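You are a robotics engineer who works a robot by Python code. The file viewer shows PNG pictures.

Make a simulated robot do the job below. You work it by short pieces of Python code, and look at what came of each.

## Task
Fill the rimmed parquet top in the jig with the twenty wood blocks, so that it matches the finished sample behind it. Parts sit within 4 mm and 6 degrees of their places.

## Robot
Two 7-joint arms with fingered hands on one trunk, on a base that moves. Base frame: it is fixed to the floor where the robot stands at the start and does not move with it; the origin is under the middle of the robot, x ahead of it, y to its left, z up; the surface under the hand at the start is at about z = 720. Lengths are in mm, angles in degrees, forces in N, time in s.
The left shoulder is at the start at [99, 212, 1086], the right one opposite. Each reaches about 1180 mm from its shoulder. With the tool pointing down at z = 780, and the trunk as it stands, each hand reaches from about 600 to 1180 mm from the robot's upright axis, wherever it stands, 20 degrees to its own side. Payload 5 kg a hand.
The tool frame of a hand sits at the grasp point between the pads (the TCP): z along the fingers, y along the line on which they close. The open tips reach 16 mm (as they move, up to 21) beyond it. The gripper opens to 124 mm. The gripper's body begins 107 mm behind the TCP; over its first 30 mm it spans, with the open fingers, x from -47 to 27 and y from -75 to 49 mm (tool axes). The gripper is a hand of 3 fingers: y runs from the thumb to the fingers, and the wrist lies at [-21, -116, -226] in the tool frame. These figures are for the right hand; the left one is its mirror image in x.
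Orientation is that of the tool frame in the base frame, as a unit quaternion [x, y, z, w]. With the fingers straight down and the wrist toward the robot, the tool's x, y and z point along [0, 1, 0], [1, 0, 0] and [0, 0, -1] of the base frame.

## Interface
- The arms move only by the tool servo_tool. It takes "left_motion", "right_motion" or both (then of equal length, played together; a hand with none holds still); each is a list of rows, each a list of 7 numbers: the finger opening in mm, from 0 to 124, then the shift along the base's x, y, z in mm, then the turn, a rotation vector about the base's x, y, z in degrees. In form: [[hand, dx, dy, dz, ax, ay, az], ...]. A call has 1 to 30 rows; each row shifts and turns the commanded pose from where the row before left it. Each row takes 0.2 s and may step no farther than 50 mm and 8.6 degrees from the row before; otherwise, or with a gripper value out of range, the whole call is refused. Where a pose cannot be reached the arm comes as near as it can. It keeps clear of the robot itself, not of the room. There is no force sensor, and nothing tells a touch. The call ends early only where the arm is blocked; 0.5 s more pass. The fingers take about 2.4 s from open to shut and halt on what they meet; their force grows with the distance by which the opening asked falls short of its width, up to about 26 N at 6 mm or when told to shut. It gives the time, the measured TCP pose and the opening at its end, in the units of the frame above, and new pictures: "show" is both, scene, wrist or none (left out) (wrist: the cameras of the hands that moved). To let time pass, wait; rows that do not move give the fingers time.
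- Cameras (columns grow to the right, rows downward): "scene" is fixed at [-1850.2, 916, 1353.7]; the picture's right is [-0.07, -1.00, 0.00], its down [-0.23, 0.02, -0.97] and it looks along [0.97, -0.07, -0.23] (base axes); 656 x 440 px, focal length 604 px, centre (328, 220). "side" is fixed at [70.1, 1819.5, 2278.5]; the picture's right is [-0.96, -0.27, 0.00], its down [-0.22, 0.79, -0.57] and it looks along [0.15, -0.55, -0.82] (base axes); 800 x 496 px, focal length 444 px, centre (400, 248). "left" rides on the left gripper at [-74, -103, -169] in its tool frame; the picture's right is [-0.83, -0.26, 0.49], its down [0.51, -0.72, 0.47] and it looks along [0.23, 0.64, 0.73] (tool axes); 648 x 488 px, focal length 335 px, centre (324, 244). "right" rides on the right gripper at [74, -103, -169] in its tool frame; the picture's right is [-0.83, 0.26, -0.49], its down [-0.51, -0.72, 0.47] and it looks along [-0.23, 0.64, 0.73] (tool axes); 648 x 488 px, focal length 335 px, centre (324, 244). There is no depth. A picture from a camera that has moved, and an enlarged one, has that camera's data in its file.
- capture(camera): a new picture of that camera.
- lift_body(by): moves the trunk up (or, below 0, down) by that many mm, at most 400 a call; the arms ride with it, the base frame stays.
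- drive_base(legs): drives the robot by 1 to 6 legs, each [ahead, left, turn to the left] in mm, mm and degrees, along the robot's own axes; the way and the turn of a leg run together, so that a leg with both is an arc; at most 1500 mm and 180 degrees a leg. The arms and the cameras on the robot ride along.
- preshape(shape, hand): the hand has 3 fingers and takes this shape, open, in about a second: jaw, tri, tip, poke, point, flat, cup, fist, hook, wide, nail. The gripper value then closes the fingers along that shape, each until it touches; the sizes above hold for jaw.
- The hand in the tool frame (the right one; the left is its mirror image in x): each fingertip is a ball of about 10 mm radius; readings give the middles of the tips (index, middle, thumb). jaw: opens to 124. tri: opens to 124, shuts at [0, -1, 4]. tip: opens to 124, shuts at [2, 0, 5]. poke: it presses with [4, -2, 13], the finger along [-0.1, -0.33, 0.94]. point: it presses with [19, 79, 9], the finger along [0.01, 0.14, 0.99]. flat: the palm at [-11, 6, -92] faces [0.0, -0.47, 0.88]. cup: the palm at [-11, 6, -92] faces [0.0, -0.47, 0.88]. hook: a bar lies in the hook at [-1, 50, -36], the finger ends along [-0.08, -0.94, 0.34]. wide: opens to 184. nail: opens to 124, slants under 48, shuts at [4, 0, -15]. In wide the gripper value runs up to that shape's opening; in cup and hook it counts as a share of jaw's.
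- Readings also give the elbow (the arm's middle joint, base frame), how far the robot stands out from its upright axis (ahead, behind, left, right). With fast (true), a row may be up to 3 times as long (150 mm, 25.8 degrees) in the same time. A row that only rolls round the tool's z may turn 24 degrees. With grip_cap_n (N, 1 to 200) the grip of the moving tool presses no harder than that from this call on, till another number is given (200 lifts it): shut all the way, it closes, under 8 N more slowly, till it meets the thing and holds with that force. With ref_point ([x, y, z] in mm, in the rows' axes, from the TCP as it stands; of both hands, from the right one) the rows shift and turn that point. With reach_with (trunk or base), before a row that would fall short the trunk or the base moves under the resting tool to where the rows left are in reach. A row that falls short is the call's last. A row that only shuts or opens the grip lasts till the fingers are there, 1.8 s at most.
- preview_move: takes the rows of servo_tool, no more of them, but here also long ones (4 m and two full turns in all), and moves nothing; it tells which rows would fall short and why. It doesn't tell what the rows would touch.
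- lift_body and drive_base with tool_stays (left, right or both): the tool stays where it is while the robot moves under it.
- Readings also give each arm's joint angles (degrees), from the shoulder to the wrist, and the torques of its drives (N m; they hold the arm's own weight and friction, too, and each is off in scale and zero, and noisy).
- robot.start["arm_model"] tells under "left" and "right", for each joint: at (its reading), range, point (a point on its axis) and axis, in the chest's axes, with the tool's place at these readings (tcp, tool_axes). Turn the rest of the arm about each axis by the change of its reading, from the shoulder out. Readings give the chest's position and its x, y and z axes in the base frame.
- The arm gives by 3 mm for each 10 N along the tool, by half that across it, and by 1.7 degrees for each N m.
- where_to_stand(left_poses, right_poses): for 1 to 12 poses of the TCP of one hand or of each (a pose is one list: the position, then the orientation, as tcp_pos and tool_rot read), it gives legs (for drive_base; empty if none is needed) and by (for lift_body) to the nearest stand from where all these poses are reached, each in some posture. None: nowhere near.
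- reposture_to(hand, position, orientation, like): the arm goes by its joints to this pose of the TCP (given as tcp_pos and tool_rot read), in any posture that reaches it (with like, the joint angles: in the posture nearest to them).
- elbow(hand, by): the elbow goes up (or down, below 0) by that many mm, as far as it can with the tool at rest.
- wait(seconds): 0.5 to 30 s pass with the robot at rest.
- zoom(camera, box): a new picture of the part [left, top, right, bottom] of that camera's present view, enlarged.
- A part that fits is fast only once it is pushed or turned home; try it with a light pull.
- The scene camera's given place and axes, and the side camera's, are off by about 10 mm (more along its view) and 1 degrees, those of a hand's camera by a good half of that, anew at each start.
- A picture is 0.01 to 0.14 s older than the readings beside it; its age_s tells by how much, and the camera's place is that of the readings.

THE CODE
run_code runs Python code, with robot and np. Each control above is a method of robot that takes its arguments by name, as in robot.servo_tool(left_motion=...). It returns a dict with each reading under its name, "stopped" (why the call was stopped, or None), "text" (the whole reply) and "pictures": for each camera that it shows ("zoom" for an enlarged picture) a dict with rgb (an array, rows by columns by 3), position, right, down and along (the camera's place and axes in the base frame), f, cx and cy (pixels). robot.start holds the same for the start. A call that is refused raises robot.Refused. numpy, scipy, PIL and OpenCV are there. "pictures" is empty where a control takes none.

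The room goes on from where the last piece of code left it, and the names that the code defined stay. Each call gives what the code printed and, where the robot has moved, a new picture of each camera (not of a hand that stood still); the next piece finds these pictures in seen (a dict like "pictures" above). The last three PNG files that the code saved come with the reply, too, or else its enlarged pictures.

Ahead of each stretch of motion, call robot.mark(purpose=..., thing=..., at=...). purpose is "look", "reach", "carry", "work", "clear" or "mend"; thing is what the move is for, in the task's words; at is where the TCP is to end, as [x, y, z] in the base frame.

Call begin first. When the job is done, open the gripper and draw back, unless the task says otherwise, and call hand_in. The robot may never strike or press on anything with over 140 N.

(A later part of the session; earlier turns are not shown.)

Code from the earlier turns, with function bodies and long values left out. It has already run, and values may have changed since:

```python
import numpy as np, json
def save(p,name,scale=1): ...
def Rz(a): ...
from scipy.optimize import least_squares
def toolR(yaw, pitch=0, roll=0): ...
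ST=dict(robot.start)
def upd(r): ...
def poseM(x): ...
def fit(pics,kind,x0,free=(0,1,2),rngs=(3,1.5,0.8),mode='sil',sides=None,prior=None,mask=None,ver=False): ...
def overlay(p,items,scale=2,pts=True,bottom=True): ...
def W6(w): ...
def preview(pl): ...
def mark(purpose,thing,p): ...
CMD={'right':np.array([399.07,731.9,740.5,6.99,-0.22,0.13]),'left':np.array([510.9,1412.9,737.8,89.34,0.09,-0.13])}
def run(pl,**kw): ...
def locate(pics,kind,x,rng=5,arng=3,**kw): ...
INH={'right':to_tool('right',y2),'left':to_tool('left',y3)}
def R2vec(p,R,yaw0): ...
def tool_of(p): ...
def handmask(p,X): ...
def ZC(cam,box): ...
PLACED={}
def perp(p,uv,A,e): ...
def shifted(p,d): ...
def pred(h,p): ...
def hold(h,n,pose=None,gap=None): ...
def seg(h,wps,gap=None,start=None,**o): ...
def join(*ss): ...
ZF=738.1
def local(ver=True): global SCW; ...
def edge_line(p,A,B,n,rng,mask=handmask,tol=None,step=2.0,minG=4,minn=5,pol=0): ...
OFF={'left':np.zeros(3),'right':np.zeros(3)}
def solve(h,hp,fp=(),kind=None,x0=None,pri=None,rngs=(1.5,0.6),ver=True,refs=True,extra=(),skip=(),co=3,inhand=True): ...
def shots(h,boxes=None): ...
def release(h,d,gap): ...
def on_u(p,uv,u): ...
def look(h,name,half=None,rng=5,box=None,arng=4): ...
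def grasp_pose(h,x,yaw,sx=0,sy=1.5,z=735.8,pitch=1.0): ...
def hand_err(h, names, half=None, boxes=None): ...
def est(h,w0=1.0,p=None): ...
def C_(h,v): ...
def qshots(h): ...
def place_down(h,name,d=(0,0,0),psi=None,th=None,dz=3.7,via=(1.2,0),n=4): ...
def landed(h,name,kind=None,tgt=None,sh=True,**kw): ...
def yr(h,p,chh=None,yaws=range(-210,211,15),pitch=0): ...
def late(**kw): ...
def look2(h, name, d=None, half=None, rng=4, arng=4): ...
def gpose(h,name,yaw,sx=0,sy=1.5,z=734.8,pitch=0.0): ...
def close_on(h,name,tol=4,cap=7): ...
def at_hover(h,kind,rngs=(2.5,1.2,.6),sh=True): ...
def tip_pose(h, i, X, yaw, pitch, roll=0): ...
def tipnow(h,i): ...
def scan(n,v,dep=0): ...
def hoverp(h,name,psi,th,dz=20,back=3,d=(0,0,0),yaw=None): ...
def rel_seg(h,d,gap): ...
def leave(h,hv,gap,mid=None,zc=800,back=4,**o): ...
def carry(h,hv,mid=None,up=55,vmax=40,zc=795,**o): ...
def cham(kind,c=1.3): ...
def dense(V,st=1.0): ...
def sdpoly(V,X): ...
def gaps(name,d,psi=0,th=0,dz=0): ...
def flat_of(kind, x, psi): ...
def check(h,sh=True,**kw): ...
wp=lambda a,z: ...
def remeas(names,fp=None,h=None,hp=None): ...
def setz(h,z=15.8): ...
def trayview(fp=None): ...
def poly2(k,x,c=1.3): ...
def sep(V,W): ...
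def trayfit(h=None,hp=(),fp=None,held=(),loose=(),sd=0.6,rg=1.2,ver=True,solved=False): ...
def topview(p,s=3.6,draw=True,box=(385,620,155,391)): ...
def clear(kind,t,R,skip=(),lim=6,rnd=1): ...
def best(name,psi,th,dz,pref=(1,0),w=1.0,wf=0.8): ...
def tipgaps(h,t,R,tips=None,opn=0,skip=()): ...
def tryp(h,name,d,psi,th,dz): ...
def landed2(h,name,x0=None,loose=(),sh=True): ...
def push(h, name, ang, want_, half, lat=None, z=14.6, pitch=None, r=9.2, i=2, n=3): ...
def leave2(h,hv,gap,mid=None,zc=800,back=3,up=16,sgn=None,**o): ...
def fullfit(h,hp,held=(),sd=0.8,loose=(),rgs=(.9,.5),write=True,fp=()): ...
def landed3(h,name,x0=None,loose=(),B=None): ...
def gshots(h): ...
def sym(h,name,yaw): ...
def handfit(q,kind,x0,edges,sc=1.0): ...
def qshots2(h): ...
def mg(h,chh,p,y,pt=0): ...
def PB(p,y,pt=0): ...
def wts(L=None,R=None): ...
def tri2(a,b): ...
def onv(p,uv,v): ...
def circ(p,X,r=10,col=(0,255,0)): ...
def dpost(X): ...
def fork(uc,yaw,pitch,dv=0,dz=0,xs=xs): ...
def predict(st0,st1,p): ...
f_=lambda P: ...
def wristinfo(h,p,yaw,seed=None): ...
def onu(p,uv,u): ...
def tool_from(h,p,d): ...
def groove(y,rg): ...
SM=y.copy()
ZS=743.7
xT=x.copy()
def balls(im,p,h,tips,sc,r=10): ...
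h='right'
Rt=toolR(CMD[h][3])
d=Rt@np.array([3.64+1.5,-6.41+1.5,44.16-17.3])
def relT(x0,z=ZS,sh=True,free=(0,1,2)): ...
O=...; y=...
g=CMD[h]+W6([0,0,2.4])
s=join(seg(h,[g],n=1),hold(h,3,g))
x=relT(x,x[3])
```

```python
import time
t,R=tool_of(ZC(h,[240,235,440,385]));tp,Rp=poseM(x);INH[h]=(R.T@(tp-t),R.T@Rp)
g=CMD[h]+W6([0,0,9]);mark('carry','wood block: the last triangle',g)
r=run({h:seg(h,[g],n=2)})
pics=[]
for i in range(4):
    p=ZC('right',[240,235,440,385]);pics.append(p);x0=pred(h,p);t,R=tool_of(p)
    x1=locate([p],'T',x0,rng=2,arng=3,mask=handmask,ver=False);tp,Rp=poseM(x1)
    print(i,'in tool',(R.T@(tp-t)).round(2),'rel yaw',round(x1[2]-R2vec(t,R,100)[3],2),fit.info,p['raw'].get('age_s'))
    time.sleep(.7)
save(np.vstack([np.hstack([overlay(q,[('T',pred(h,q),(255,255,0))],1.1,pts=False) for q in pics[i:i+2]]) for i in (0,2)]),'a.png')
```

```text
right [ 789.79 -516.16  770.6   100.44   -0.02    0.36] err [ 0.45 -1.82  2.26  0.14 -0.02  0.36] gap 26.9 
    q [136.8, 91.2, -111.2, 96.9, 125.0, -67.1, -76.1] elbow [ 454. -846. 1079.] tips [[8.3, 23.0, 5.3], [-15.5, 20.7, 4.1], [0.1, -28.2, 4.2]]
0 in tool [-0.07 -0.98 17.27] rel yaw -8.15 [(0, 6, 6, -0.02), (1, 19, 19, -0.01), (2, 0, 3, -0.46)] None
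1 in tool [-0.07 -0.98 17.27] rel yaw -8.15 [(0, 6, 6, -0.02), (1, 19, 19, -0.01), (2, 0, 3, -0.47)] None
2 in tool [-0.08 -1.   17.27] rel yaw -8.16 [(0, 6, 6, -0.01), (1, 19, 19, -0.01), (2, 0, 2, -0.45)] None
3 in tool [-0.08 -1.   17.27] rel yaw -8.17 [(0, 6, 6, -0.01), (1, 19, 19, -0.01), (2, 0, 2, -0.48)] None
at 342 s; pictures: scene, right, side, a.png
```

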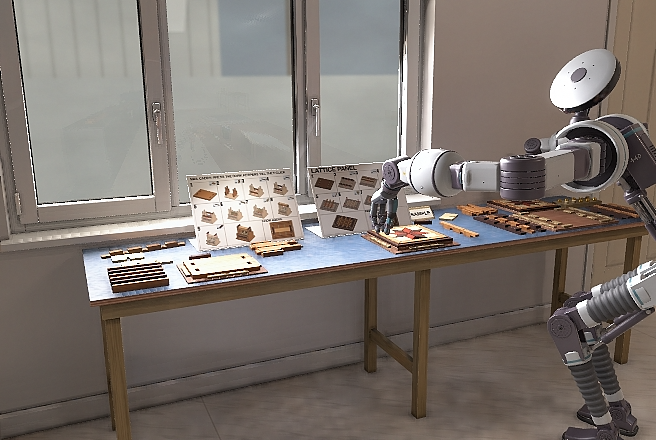

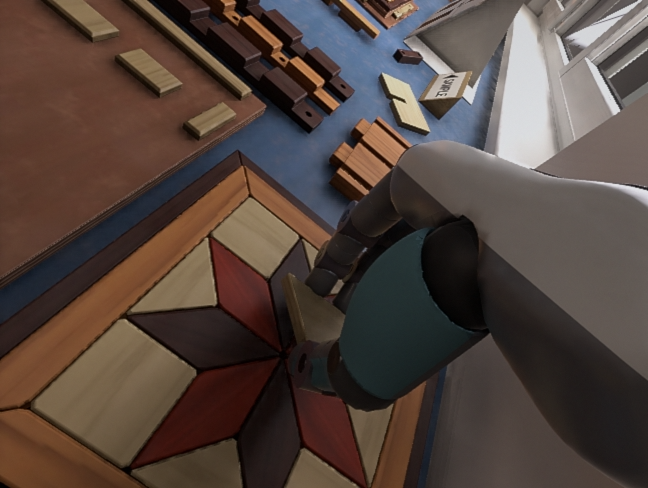

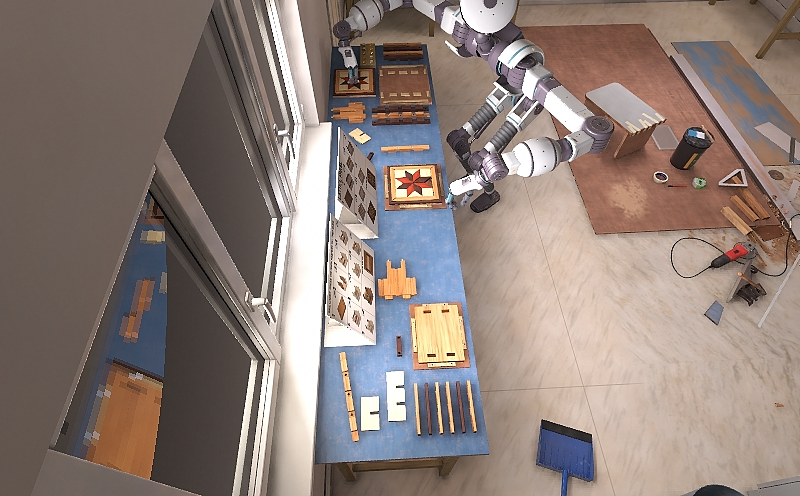

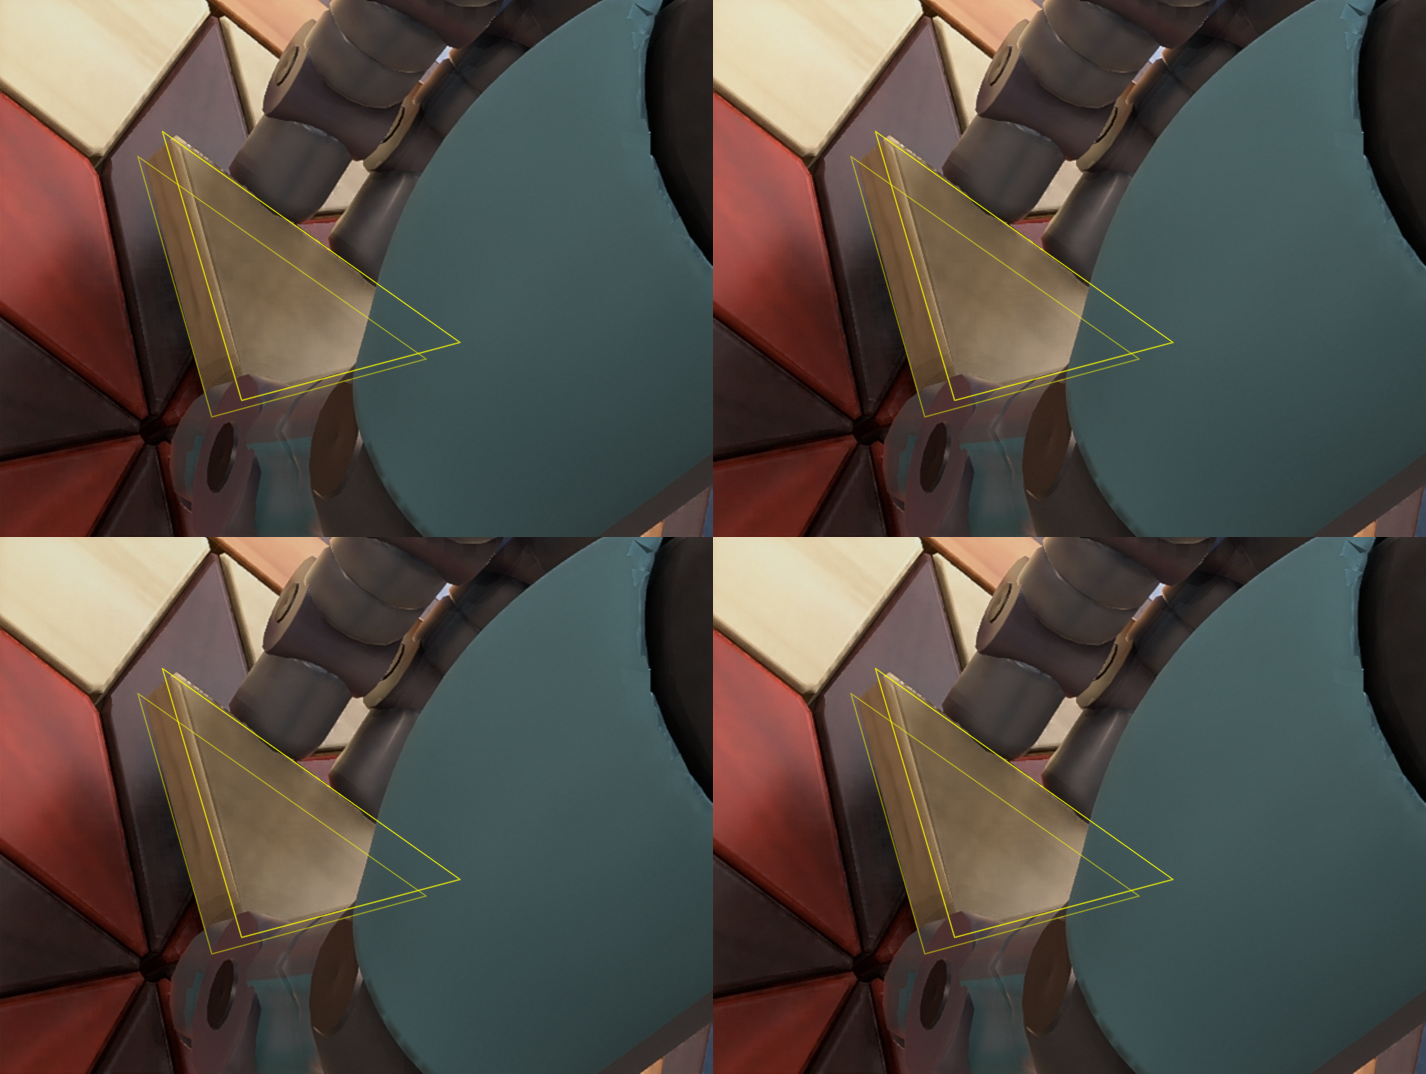

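```python
def inh_meas(sh=False):
    p=ZC('right',[240,235,440,385]);x0=pred(h,p);t,R=tool_of(p)
    x1=locate([p],'T',x0,rng=2,arng=4,mask=handmask,ver=False);tp,Rp=poseM(x1)
    print('in tool',(R.T@(tp-t)).round(2),'rel yaw',round(x1[2]-R2vec(t,R,CMD[h][3])[3],2),fit.info,ST['right_fingertips'],ST['right_finger_gap']);return p,x1
r=upd(robot.wait(seconds=2));p,x1=inh_meas()
save(np.hstack([pics[0]['rgb'],p['rgb']]),'a.png',1.2)
```

```text
in tool [-0.08 -0.99 17.27] rel yaw -8.17 [(0, 6, 6, -0.01), (1, 19, 19, -0.01), (2, 0, 2, -0.46)] [[8.3, 23.0, 5.3], [-15.5, 20.7, 4.1], [0.1, -28.2, 4.2]] 26.9
at 344 s; pictures: scene, side, a.png
```

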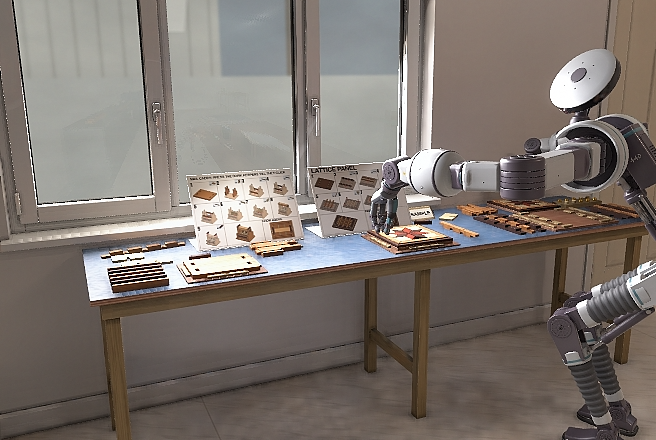

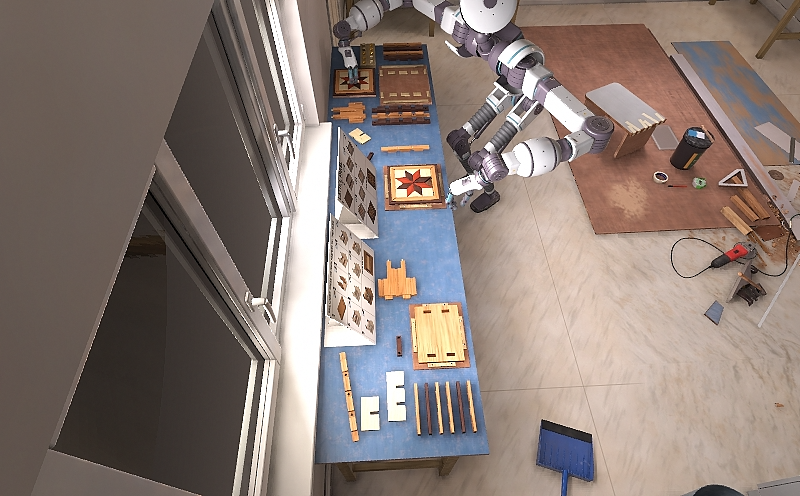

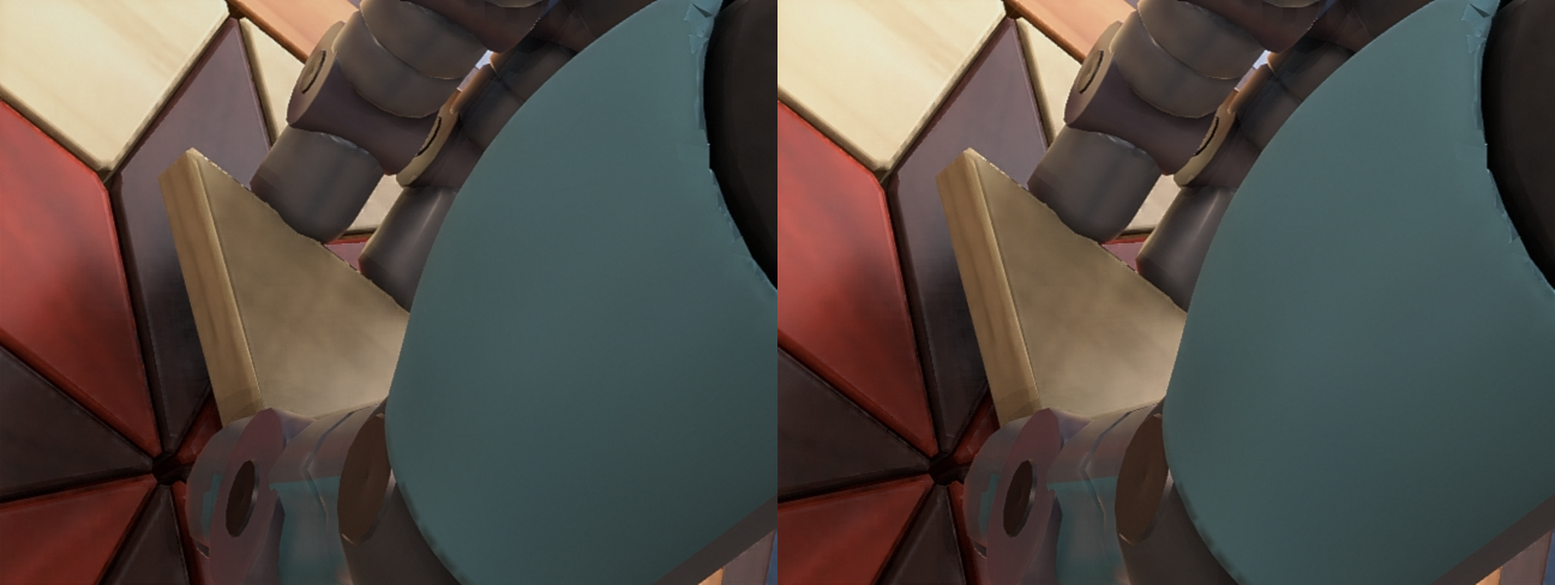

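```python
t,R=tool_of(p);tp,Rp=poseM(x1);INH[h]=(np.array([0.2,-1.3,16.5]),R.T@Rp)
OFF[h]=np.array([0,-1.8,.5])
hv=hoverp(h,'T180',180,0,21,0,d=(1.2,0.5,0),yaw=185);hv[4:]=0;print(hv.round(1));assert 180<hv[3]<192
s=seg(h,[[786,-500,794,103],[730,-170,802,148],[595,105,800,176],[470,240,793,186],hv],vmax=34.5,amax=6);print(s[0].round(0));preview({h:s})
```

```text
[435.  275.3 774.4 188.2   0.    0. ]
[[ 789. -514.  768.  100.    0.    0.]
 [ 788. -506.  777.  102.    0.    0.]
 [ 784. -484.  785.  105.    0.    0.]
 [ 778. -451.  791.  110.    0.    0.]
 [ 772. -417.  794.  114.    0.    0.]
 [ 766. -383.  796.  119.    0.    0.]
 [ 760. -349.  798.  124.    0.    0.]
 [ 755. -315.  798.  128.    0.    0.]
 [ 748. -281.  799.  133.    0.    0.]
 [ 740. -248.  800.  137.    0.    0.]
 [ 731. -214.  800.  141.    0.    0.]
 [ 721. -181.  801.  145.    0.    0.]
 [ 711. -148.  801.  149.    0.    0.]
 [ 699. -116.  801.  153.    0.    0.]
 [ 686.  -84.  801.  157.    0.    0.]
 [ 672.  -53.  801.  160.    0.    0.]
 [ 657.  -22.  801.  163.    0.    0.]
 [ 641.    9.  801.  166.    0.    0.]
 [ 625.   39.  800.  169.    0.    0.]
 [ 608.   69.  800.  172.    0.    0.]
 [ 589.   98.  799.  175.    0.    0.]
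 [ 570.  127.  798.  177.    0.    0.]
 [ 549.  154.  797.  180.    0.    0.]
 [ 526.  180.  796.  182.    0.    0.]
 [ 502.  205.  794.  183.    0.    0.]
 [ 479.  230.  790.  185.    0.    0.]
 [ 456.  254.  784.  187.    0.    0.]
 [ 442.  268.  778.  188.    0.    0.]
 [ 435.  275.  774.  188.    0.    0.]]
28 rows: every row is in reach
right fingertips at the last pose, as now bent (base frame): [[307.0, 382.0, 771.0], [298.0, 403.0, 771.0], [349.0, 412.0, 772.0]]
at 344 s; pictures: scene, side
```

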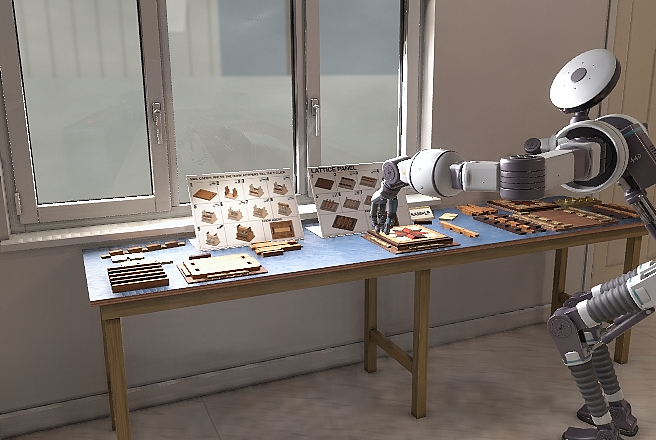

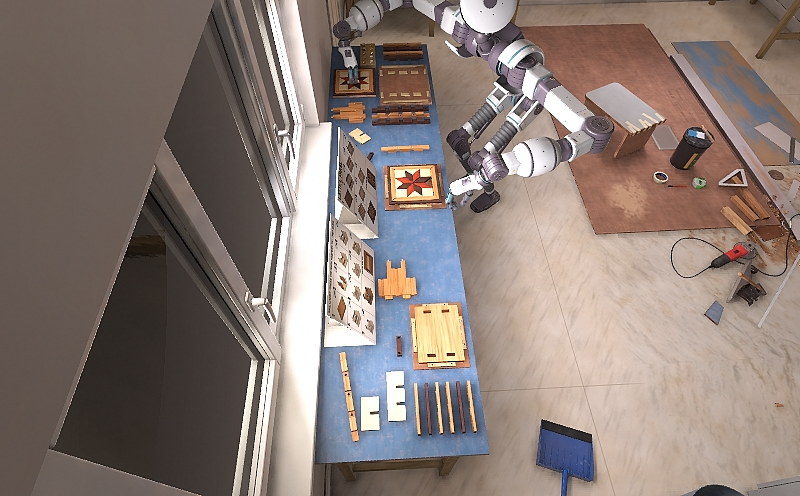

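```python
lp=[ZC('left',b) for b in ([470,40,648,174],[400,0,578,134],[400,110,578,244])]
save(np.hstack([lp[0]['rgb'],lp[2]['rgb']]),'a.png',1.3)
solve('left',lp,ver=True);fullfit('left',lp,loose=['R4','R3','front strip'],sd=.5,write=False)
sp=ZC('side',[380,160,450,205]);save(topview(sp,5),'b.png')
```

```text
R0.2:0.2/0.3 R7.0:-0.3/-0.1 Q225.0:-0.3/-0.2 R4.1:0.5/0.2 R4.3:-0.7/-0.4 R3.0 R3.1:-0.3/-0.3 front strip.2:-0.2/-0.2 0.ot2 R0.2:0.1/0.3 T90.2:-0.8/-0.7 back strip.0:-0.4/-0.2 R7.0:-0.3/-0.1 R4.1:0.5/0.2 R4.3:-0.8/-0.4 R3.1:-0.3/-0.3 T90.2:-0.8/-0.7 R4.3:-0.7/-0.4 Q135.0:-0.3/-0.2 R3.0:-0.1/-0.2 front strip.2 front strip.3 screw:0.2
   tcp-cmd [ 0.83 -0.63 -1.61 -0.39 -0.27  0.02]
cam [ 1.23  0.44  0.71  0.1  -0.15 -0.01] rim [((0, 'ot2'), [0.1, 0.2])] screws [[-0.0, -0.0]]
Q45          off [1.7 1.2 0.1] |2.1| sd [0.2 0.2] moved [0.4 0.3 0.1] 0:0.0 3:0.0
T0           off [ 1.7  2.4 -0.1] |2.9| sd [0.2 0.5] moved [0.2 0.  0.1] 0:0.1
R0           off [1.  1.7 0.5] |2.0| sd [0.2 0.2] moved [0.1 0.6 0.2] 2:0.1 2:0.1 3:0.1
Q315         off [ 1.8 -0.5  0. ] |1.8| sd [0.2 0.2] moved [ 0.1 -0.4  0.1] 0:0.0 3:0.1
T90          off [ 0.8  1.1 -0. ] |1.3| sd [0.2 0.2] moved [ 0.7 -0.5 -0.1] 2:0.1 2:0.1
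left strip   off [ 1.  1. -0.] |1.4| sd [0.5 0.1] moved [ 0.   0.1 -0. ] 2:0.0 2:0.3
back strip   off [ 1.  -0.1  0. ] |1.0| sd [0.1 0.5] moved [0.1 0.  0. ] 0:0.2
right strip  off [ 0.1 -0.4  0.1] |0.4| sd [0.5 0.3] moved [ 0.  -0.1  0. ] 
R1           off [2.3 1.9 0.6] |3.0| sd [0.2 0.3] moved [ 0.2  0.  -0.3] 2:0.0 2:0.1 3:0.1
R7           off [1.6 0.4 1.3] |1.6| sd [0.2 0.2] moved [0.  0.2 0.4] 0:0.0 3:0.1 0:0.0 3:0.0
T270         off [ 3.7 -0.9  0. ] |3.8| sd [0.2 0.2] moved [-0.  -0.3 -0.3] 1:0.0
R6           off [ 2.3 -0.5  0. ] |2.3| sd [0.2 0.2] moved [-0.1 -0.2 -0. ] 1:0.0 0:0.1 1:0.0
R5           off [ 3.  -2.7 -0.1] |4.1| sd [0.2 0.3] moved [ 0.  -0.3  0. ] 0:0.1 1:0.0 0:0.2 1:0.0
Q225         off [ 1.4 -0.5 -0.7] |1.5| sd [0.2 0.3] moved [ 0.  -0.3 -0. ] 0:0.0 3:0.0
R4           off [ 3.2  0.7 -1.2] |3.3| sd [0.2 0.2] moved [-0.6  1.3 -1. ] 0:0.0 1:0.0 3:0.0 0:0.0 1:0.0 3:0.0 3:0.0
R2           off [ 3.1 -0.2  0.5] |3.1| sd [0.2 0.2] moved [ 0.3 -0.2  0.2] 2:0.0 2:0.0 3:0.0 3:0.0
Q135         off [ 2.   1.4 -0.1] |2.4| sd [0.2 0.1] moved [ 0.1 -0.  -0.1] 3:0.0 0:0.0 3:0.1
R3           off [2.  1.9 0.3] |2.8| sd [0.2 0.2] moved [-0. -0.  0.] 0:0.0 1:0.0 2:0.1 1:0.0 2:0.0 0:0.1 2:0.1
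front strip  off [ 0.2 -0.4  0. ] |0.5| sd [0.1 0.3] moved [ 0.1 -0.4  0. ] 2:0.0 2:0.0 3:0.0
at 344 s; pictures: a.png, b.png
```

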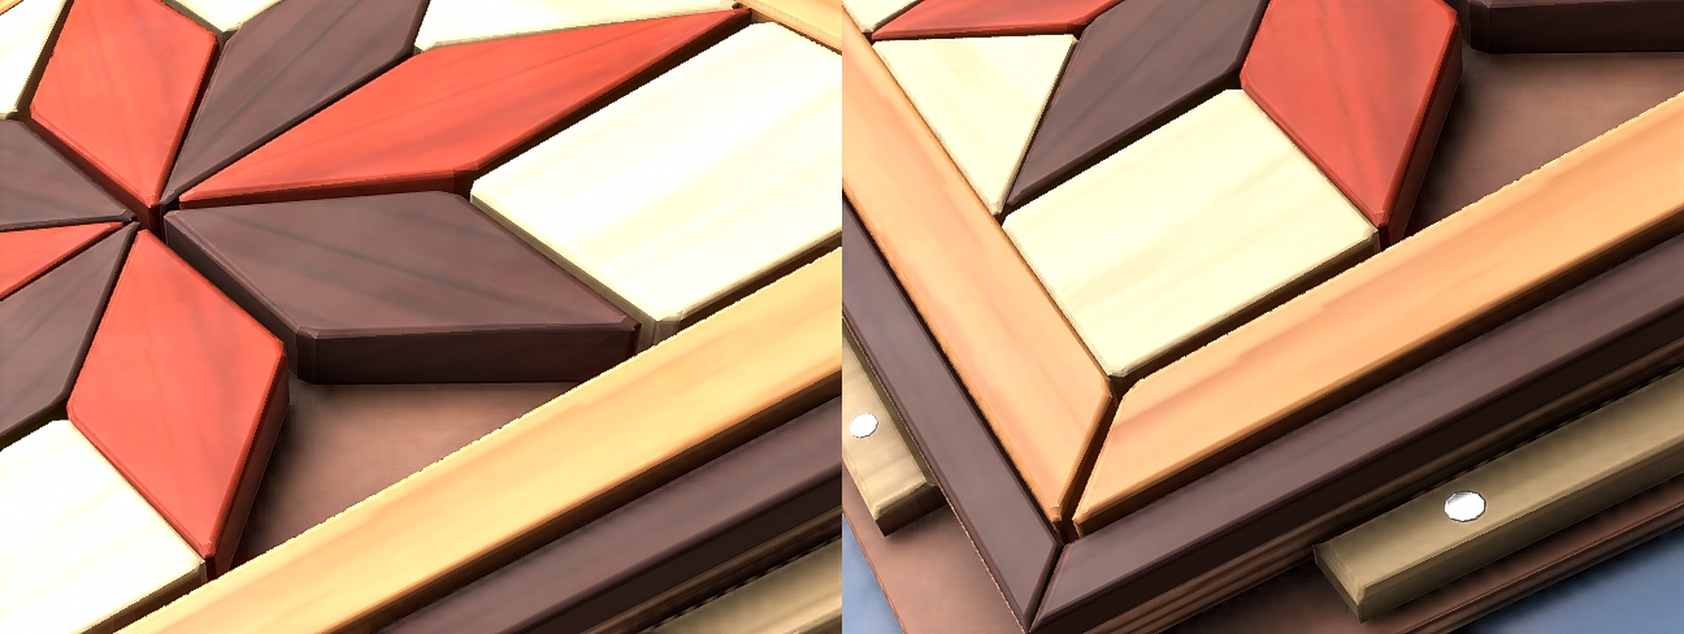

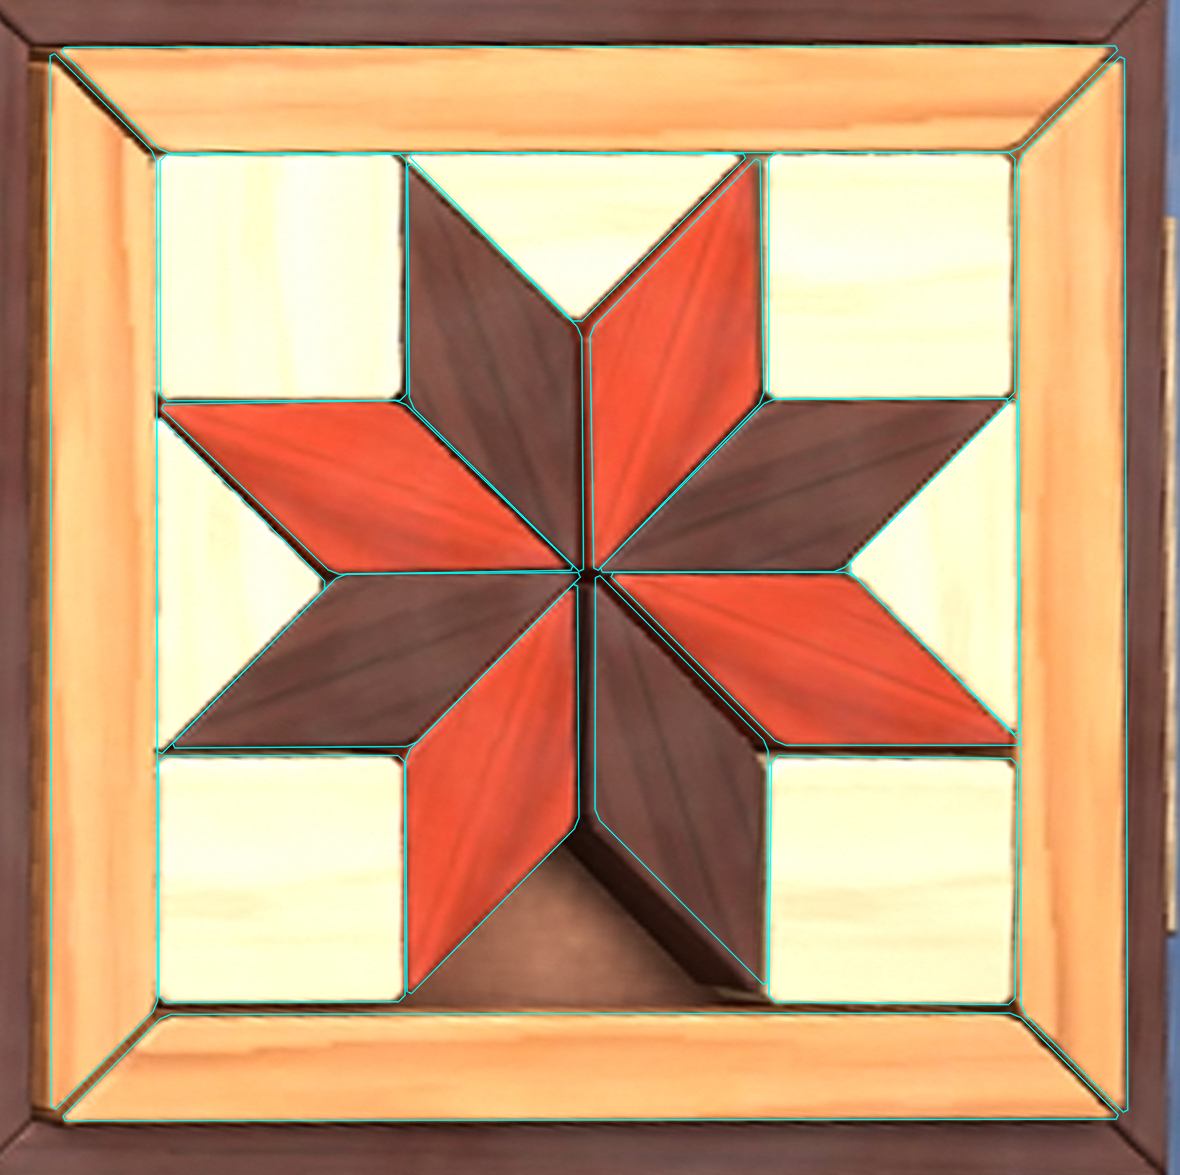

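```python
for n,X in fullfit.X.items(): PLACED[n]=(PLACED[n][0],np.r_[X,ZF,0,0])
dT=best('T180',180,0,0,pref=(1.2,0.5),w=2.5,wf=2.5)
h='right';hv=hoverp(h,'T180',180,0,21,0,d=dT,yaw=185);hv[4:]=0;assert 180<hv[3]<192
s=seg(h,[[786,-500,794,103],[730,-170,802,148],[595,105,800,176],[470,240,793,186],hv],vmax=34.5,amax=6)
mark('carry','wood block: the last triangle, to the front slot',hv)
r=run({h:s});print(ST['right_finger_gap'])
if ST['right_finger_gap']>20: x=at_hover(h,'T')
```

```text
T180 d [1.  1.2 0. ] tilted {'Q225': 3.6, 'R4': 1.8, 'Q135': 2.6, 'R3': 1.8, 'front strip': 1.6} flat {'Q225': 3.6, 'R4': 1.8, 'Q135': 2.6, 'R3': 1.8, 'front strip': 1.6}
right [436.16 276.3  775.1  188.22  -0.1   -0.06] err [ 1.36  0.3   0.68 -0.04 -0.1  -0.06] gap 26.8 
    q [121.3, -7.3, -94.0, 59.8, 124.5, -86.7, -94.4] elbow [ 562. -126. 1045.] tips [[8.3, 23.0, 5.3], [-16.2, 20.4, 3.3], [-0.3, -27.1, 4.2]]
26.8
piece [ 439.41  275.97 -180.04  759.77   -1.27   -0.1 ] sd [0.12 0.14 0.24 0.14 0.4  0.52]
   2.ot:0.3/0.0 3.ot right strip.0 T270.0:0.3/0.4 R5.2:0.1/0.2 R5.3 Q225.1:-0.2/-0.2 Q225.2:-0.4/-0.3 R4.2:0.6/0.6 front strip.0:-0.4/-0.4 1.ot left strip.0 R2.0 2.ot:0.3/0.3 Q225.1 Q225.2:-0.4/-0.4 R4.3:-0.2/-0.1 front strip.0:-0.5/-0.4 3.ot right strip.0 R7.1 T270.0:0.2/0.4 R5.2:0.1/0.2 R5.3 Q225.1:-0.2/-0.2 right.1 right.0 right.1 side.0:0.1/0.4 side.1:-0.2/0.8 side.2 scene.0:-0.5/-0.0 scene.1:0.7/-0.2 scene.2:-0.2/-0.2 screw:0.5
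   tcp-cmd [ 1.86 -0.64  0.57 -0.12 -0.12 -0.02]
   in hand [-0.47 -2.79 15.23]
at 350 s; pictures: scene, right, side, a.png
```

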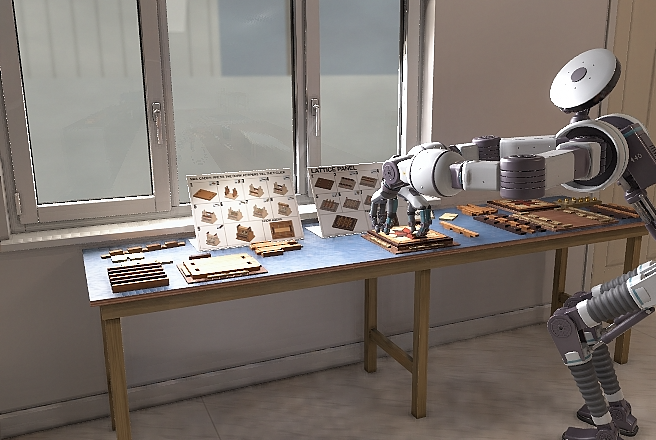

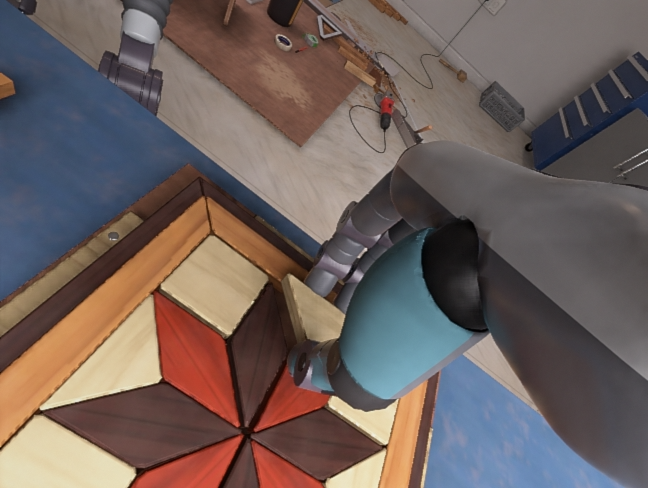

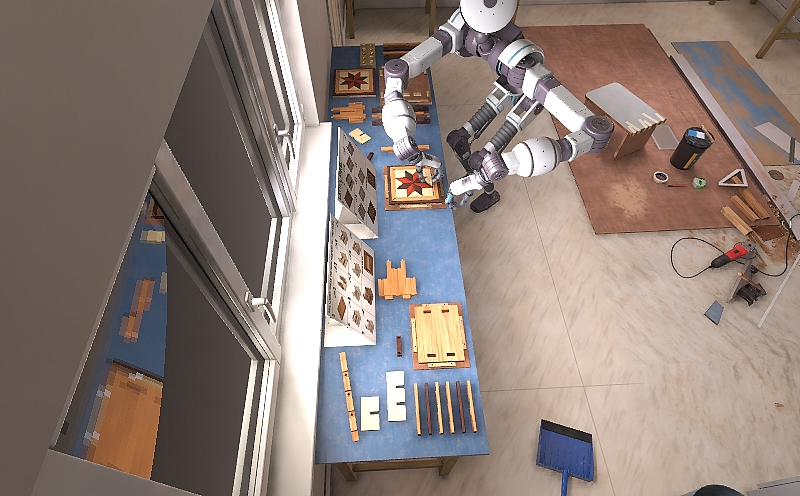

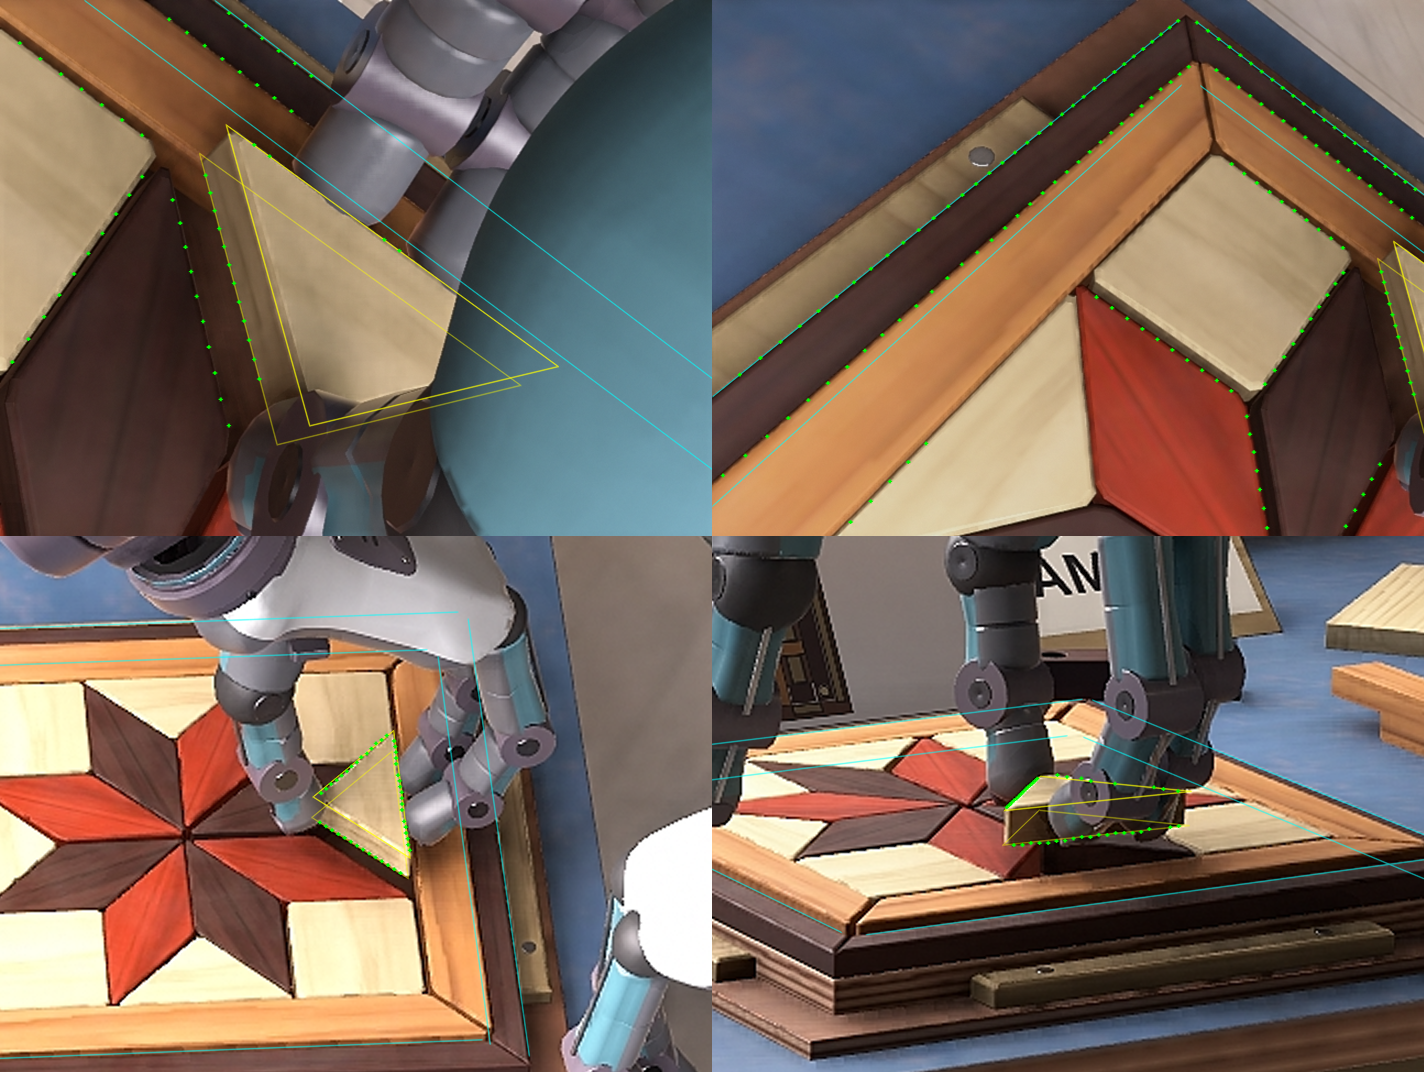

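```python
h='right';print(ST['clock'],CMD[h].round(1),ST['right_finger_gap'],dT.round(2))
x=at_hover(h,'T',sh=False)
for th,dz in ((0,13),(0,12),(0,11.5)): tryp(h,'T180',dT,180,th,dz)
lp=[ZC('left',b) for b in ([470,40,648,174],[400,110,578,244])]
d_r,tool_r=solve.d.copy(),solve.tool
solve('left',lp,ver=False);q=shifted(lp[0],solve.d);solve.d,solve.tool=d_r,tool_r
save(overlay(q,[('T',x,(0,255,255))],1.6,pts=False),'a.png')
```

```text
350.3 [434.8 276.  774.4 188.3   0.    0. ] 26.8 [1.02 1.16 0.02]
piece [ 439.43  275.97 -180.05  759.77   -1.3    -0.13] sd [0.12 0.14 0.24 0.14 0.39 0.51]
   2.ot:0.3/0.0 3.ot right strip.0 T270.0:0.3/0.4 R5.2:0.1/0.2 R5.3 Q225.1:-0.2/-0.2 Q225.2:-0.4/-0.3 R4.2:0.5/0.6 front strip.0:-0.4/-0.4 1.ot left strip.0 R2.0 2.ot:0.3/0.3 Q225.1 Q225.2:-0.3/-0.4 R4.3:-0.2/-0.1 front strip.0:-0.5/-0.4 3.ot right strip.0 R7.1 T270.0:0.3/0.4 R5.2:0.1/0.2 R5.3 Q225.1:-0.2/-0.2 right.1 right.0 right.1 side.0:0.1/0.4 side.1:-0.1/0.8 side.2 scene.0:-0.5/-0.0 scene.1:0.7/-0.2 scene.2:-0.2/-0.2 screw:0.6
   tcp-cmd [ 1.9  -0.63  0.58 -0.12 -0.1  -0.02]
   in hand [-0.48 -2.77 15.24]
[1.02 1.16 0.02] 0 13 tilt {} flat {'Q225': 3.6, 'R4': 1.8, 'Q135': 2.6, 'R3': 1.8, 'front strip': 1.6} 
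      tips {'index': (0.1, 'front strip'), 'middle': (-0.5, 'front strip'), 'thumb': (-0.2, 'R3')} 
      open {'index': (0.0, 'front strip'), 'middle': (-0.5, 'front strip'), 'thumb': (-0.2, 'R3')}
[1.02 1.16 0.02] 0 12 tilt {} flat {'Q225': 3.6, 'R4': 1.8, 'Q135': 2.6, 'R3': 1.8, 'front strip': 1.6} 
      tips {'index': (-0.9, 'front strip'), 'middle': (-1.5, 'front strip'), 'thumb': (-1.2, 'R3')} 
      open {'index': (-1.0, 'front strip'), 'middle': (-1.5, 'front strip'), 'thumb': (-1.2, 'R3')}
[1.02 1.16 0.02] 0 11.5 tilt {'Q225': 4.1, 'R4': 2.3, 'Q135': 3.1, 'R3': 2.3, 'front strip': 2.1} flat {'Q225': 3.6, 'R4': 1.8, 'Q135': 2.6, 'R3': 1.8, 'front strip': 1.6} 
      tips {'index': (-1.4, 'front strip'), 'middle': (-2.0, 'front strip'), 'thumb': (-1.7, 'R3')} 
      open {'index': (-1.5, 'front strip'), 'middle': (-2.0, 'front strip'), 'thumb': (-1.7, 'R3')}
at 350 s; pictures: a.png
```

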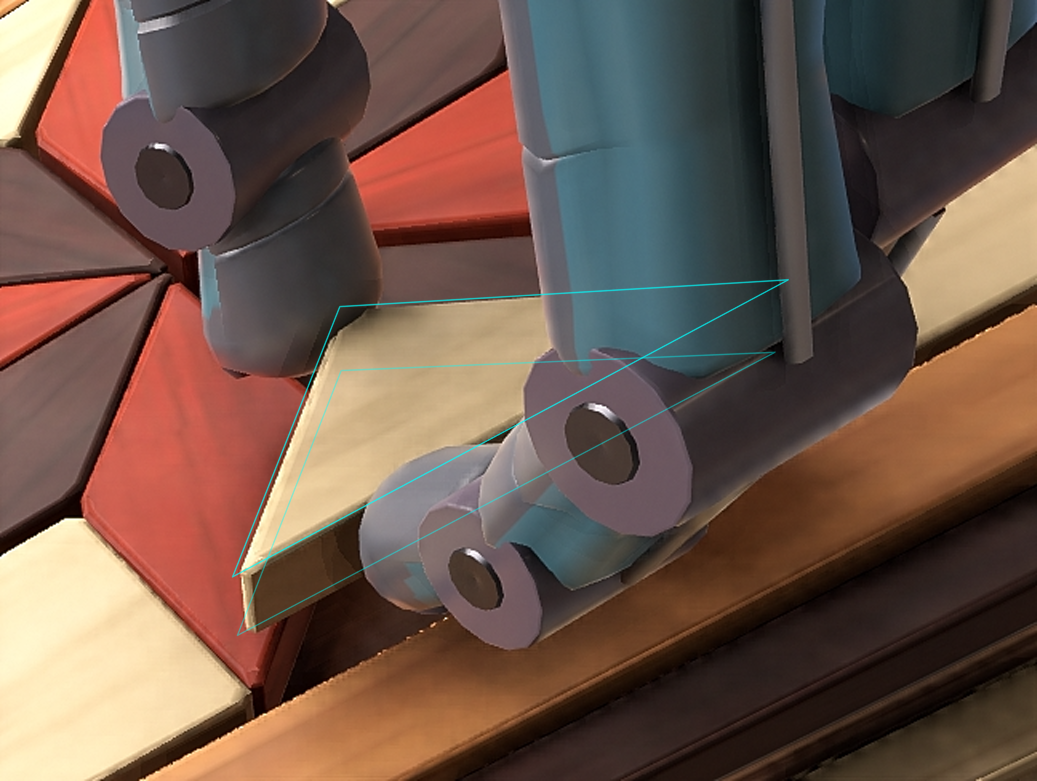

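```python
dT=np.array([1.4,1.1,0.]);x=at_hover(h,'T',sh=False)
s=place_down(h,'T180',d=dT,psi=180,th=0,dz=14.0,via=(0,0),n=3);print((s[0][-1]-s[0][0]).round(2))
mark('carry','wood block: the last triangle, into the front slot',s[0][-1])
r=run({h:s});x,e=check(h)
d_r,tool_r=solve.d.copy(),solve.tool
lp=[ZC('left',b) for b in ([470,40,648,174],[400,110,578,244])];solve('left',lp,ver=False);q=shifted(lp[0],solve.d);solve.d,solve.tool=d_r,tool_r
save(overlay(q,[('T',x,(0,255,255))],1.6,pts=False),'b.png');print(tipgaps(h,*solve.tool))
```

```text
piece [ 439.44  275.96 -180.06  759.75   -1.33   -0.14] sd [0.12 0.14 0.24 0.14 0.39 0.51]
   2.ot:0.3/0.0 3.ot right strip.0 T270.0:0.3/0.4 R5.2:0.1/0.2 R5.3 Q225.1 Q225.2:-0.3/-0.3 R4.2:0.6/0.6 R4.3:-0.2/-0.2 front strip.0:-0.4/-0.4 1.ot left strip.0 R2.0 2.ot:0.3/0.3 Q225.1 Q225.2:-0.3/-0.4 R4.3 front strip.0:-0.5/-0.4 3.ot right strip.0 R7.1 T270.0:0.2/0.4 R5.2:0.1/0.2 R5.3 Q225.1 right.1 right.0 right.1 side.0:0.1/0.4 side.1:-0.1/0.8 side.2 scene.0:-0.5/0.0 scene.1:1.0/-0.2 scene.2:-0.2/-0.2 screw:0.6
   tcp-cmd [ 1.91 -0.64  0.57 -0.12 -0.09 -0.03]
   in hand [-0.48 -2.76 15.25]
[-2.89 -1.87 -8.32  0.14  0.05  1.34]
right [432.34 273.16 767.5  188.22   0.01   1.08] err [ 0.43 -0.97  1.39 -0.19 -0.04 -0.26] gap 26.3 
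    q [120.8, -7.7, -94.4, 59.5, 124.3, -87.0, -94.0] elbow [ 560. -125. 1038.] tips [[8.3, 23.0, 5.3], [-16.7, 19.8, 4.9], [-0.3, -27.1, 4.2]]
piece [ 436.27  274.05 -179.62  751.04   -0.5     0.55] sd [0.16 0.15 0.33 0.15 0.51 0.59]
   2.ot:0.3/0.0 3.ot right strip.0 T270.0:0.2/0.3 R5.2:0.2/0.2 R5.3 Q225.1 Q225.2:-0.4/-0.3 front strip.0:-0.4/-0.4 1.ot left strip.0 R2.0 2.ot:0.3/0.3 Q225.1 Q225.2:-0.4/-0.4 R4.3:-0.3/0.0 front strip.0:-0.5/-0.4 3.ot right strip.0 R7.1 T270.0:0.2/0.4 R5.2:0.1/0.2 R5.3 right.1 right.0 right.1 side.0:0.2/0.6 side.1:0.5/0.2 side.2 scene.0:-1.4/0.7 scene.1:0.8/-0.2 scene.2:-0.2/-0.1 screw:0.5
   tcp-cmd [ 1.92 -0.71  0.48 -0.26 -0.09 -0.24]
   off [-0.29  0.03  0.31 -0.39]
   gaps now {}  flat [ 436.4  274.2 -179.6] {'Q225': 3.6, 'R4': 1.6, 'Q135': 2.6, 'R3': 1.8, 'front strip': 1.6}
{'index': (0.9, 'front strip'), 'middle': (0.5, 'front strip'), 'thumb': (0.7, 'R3')}
at 351 s; pictures: scene, right, side, a.png, b.png
```

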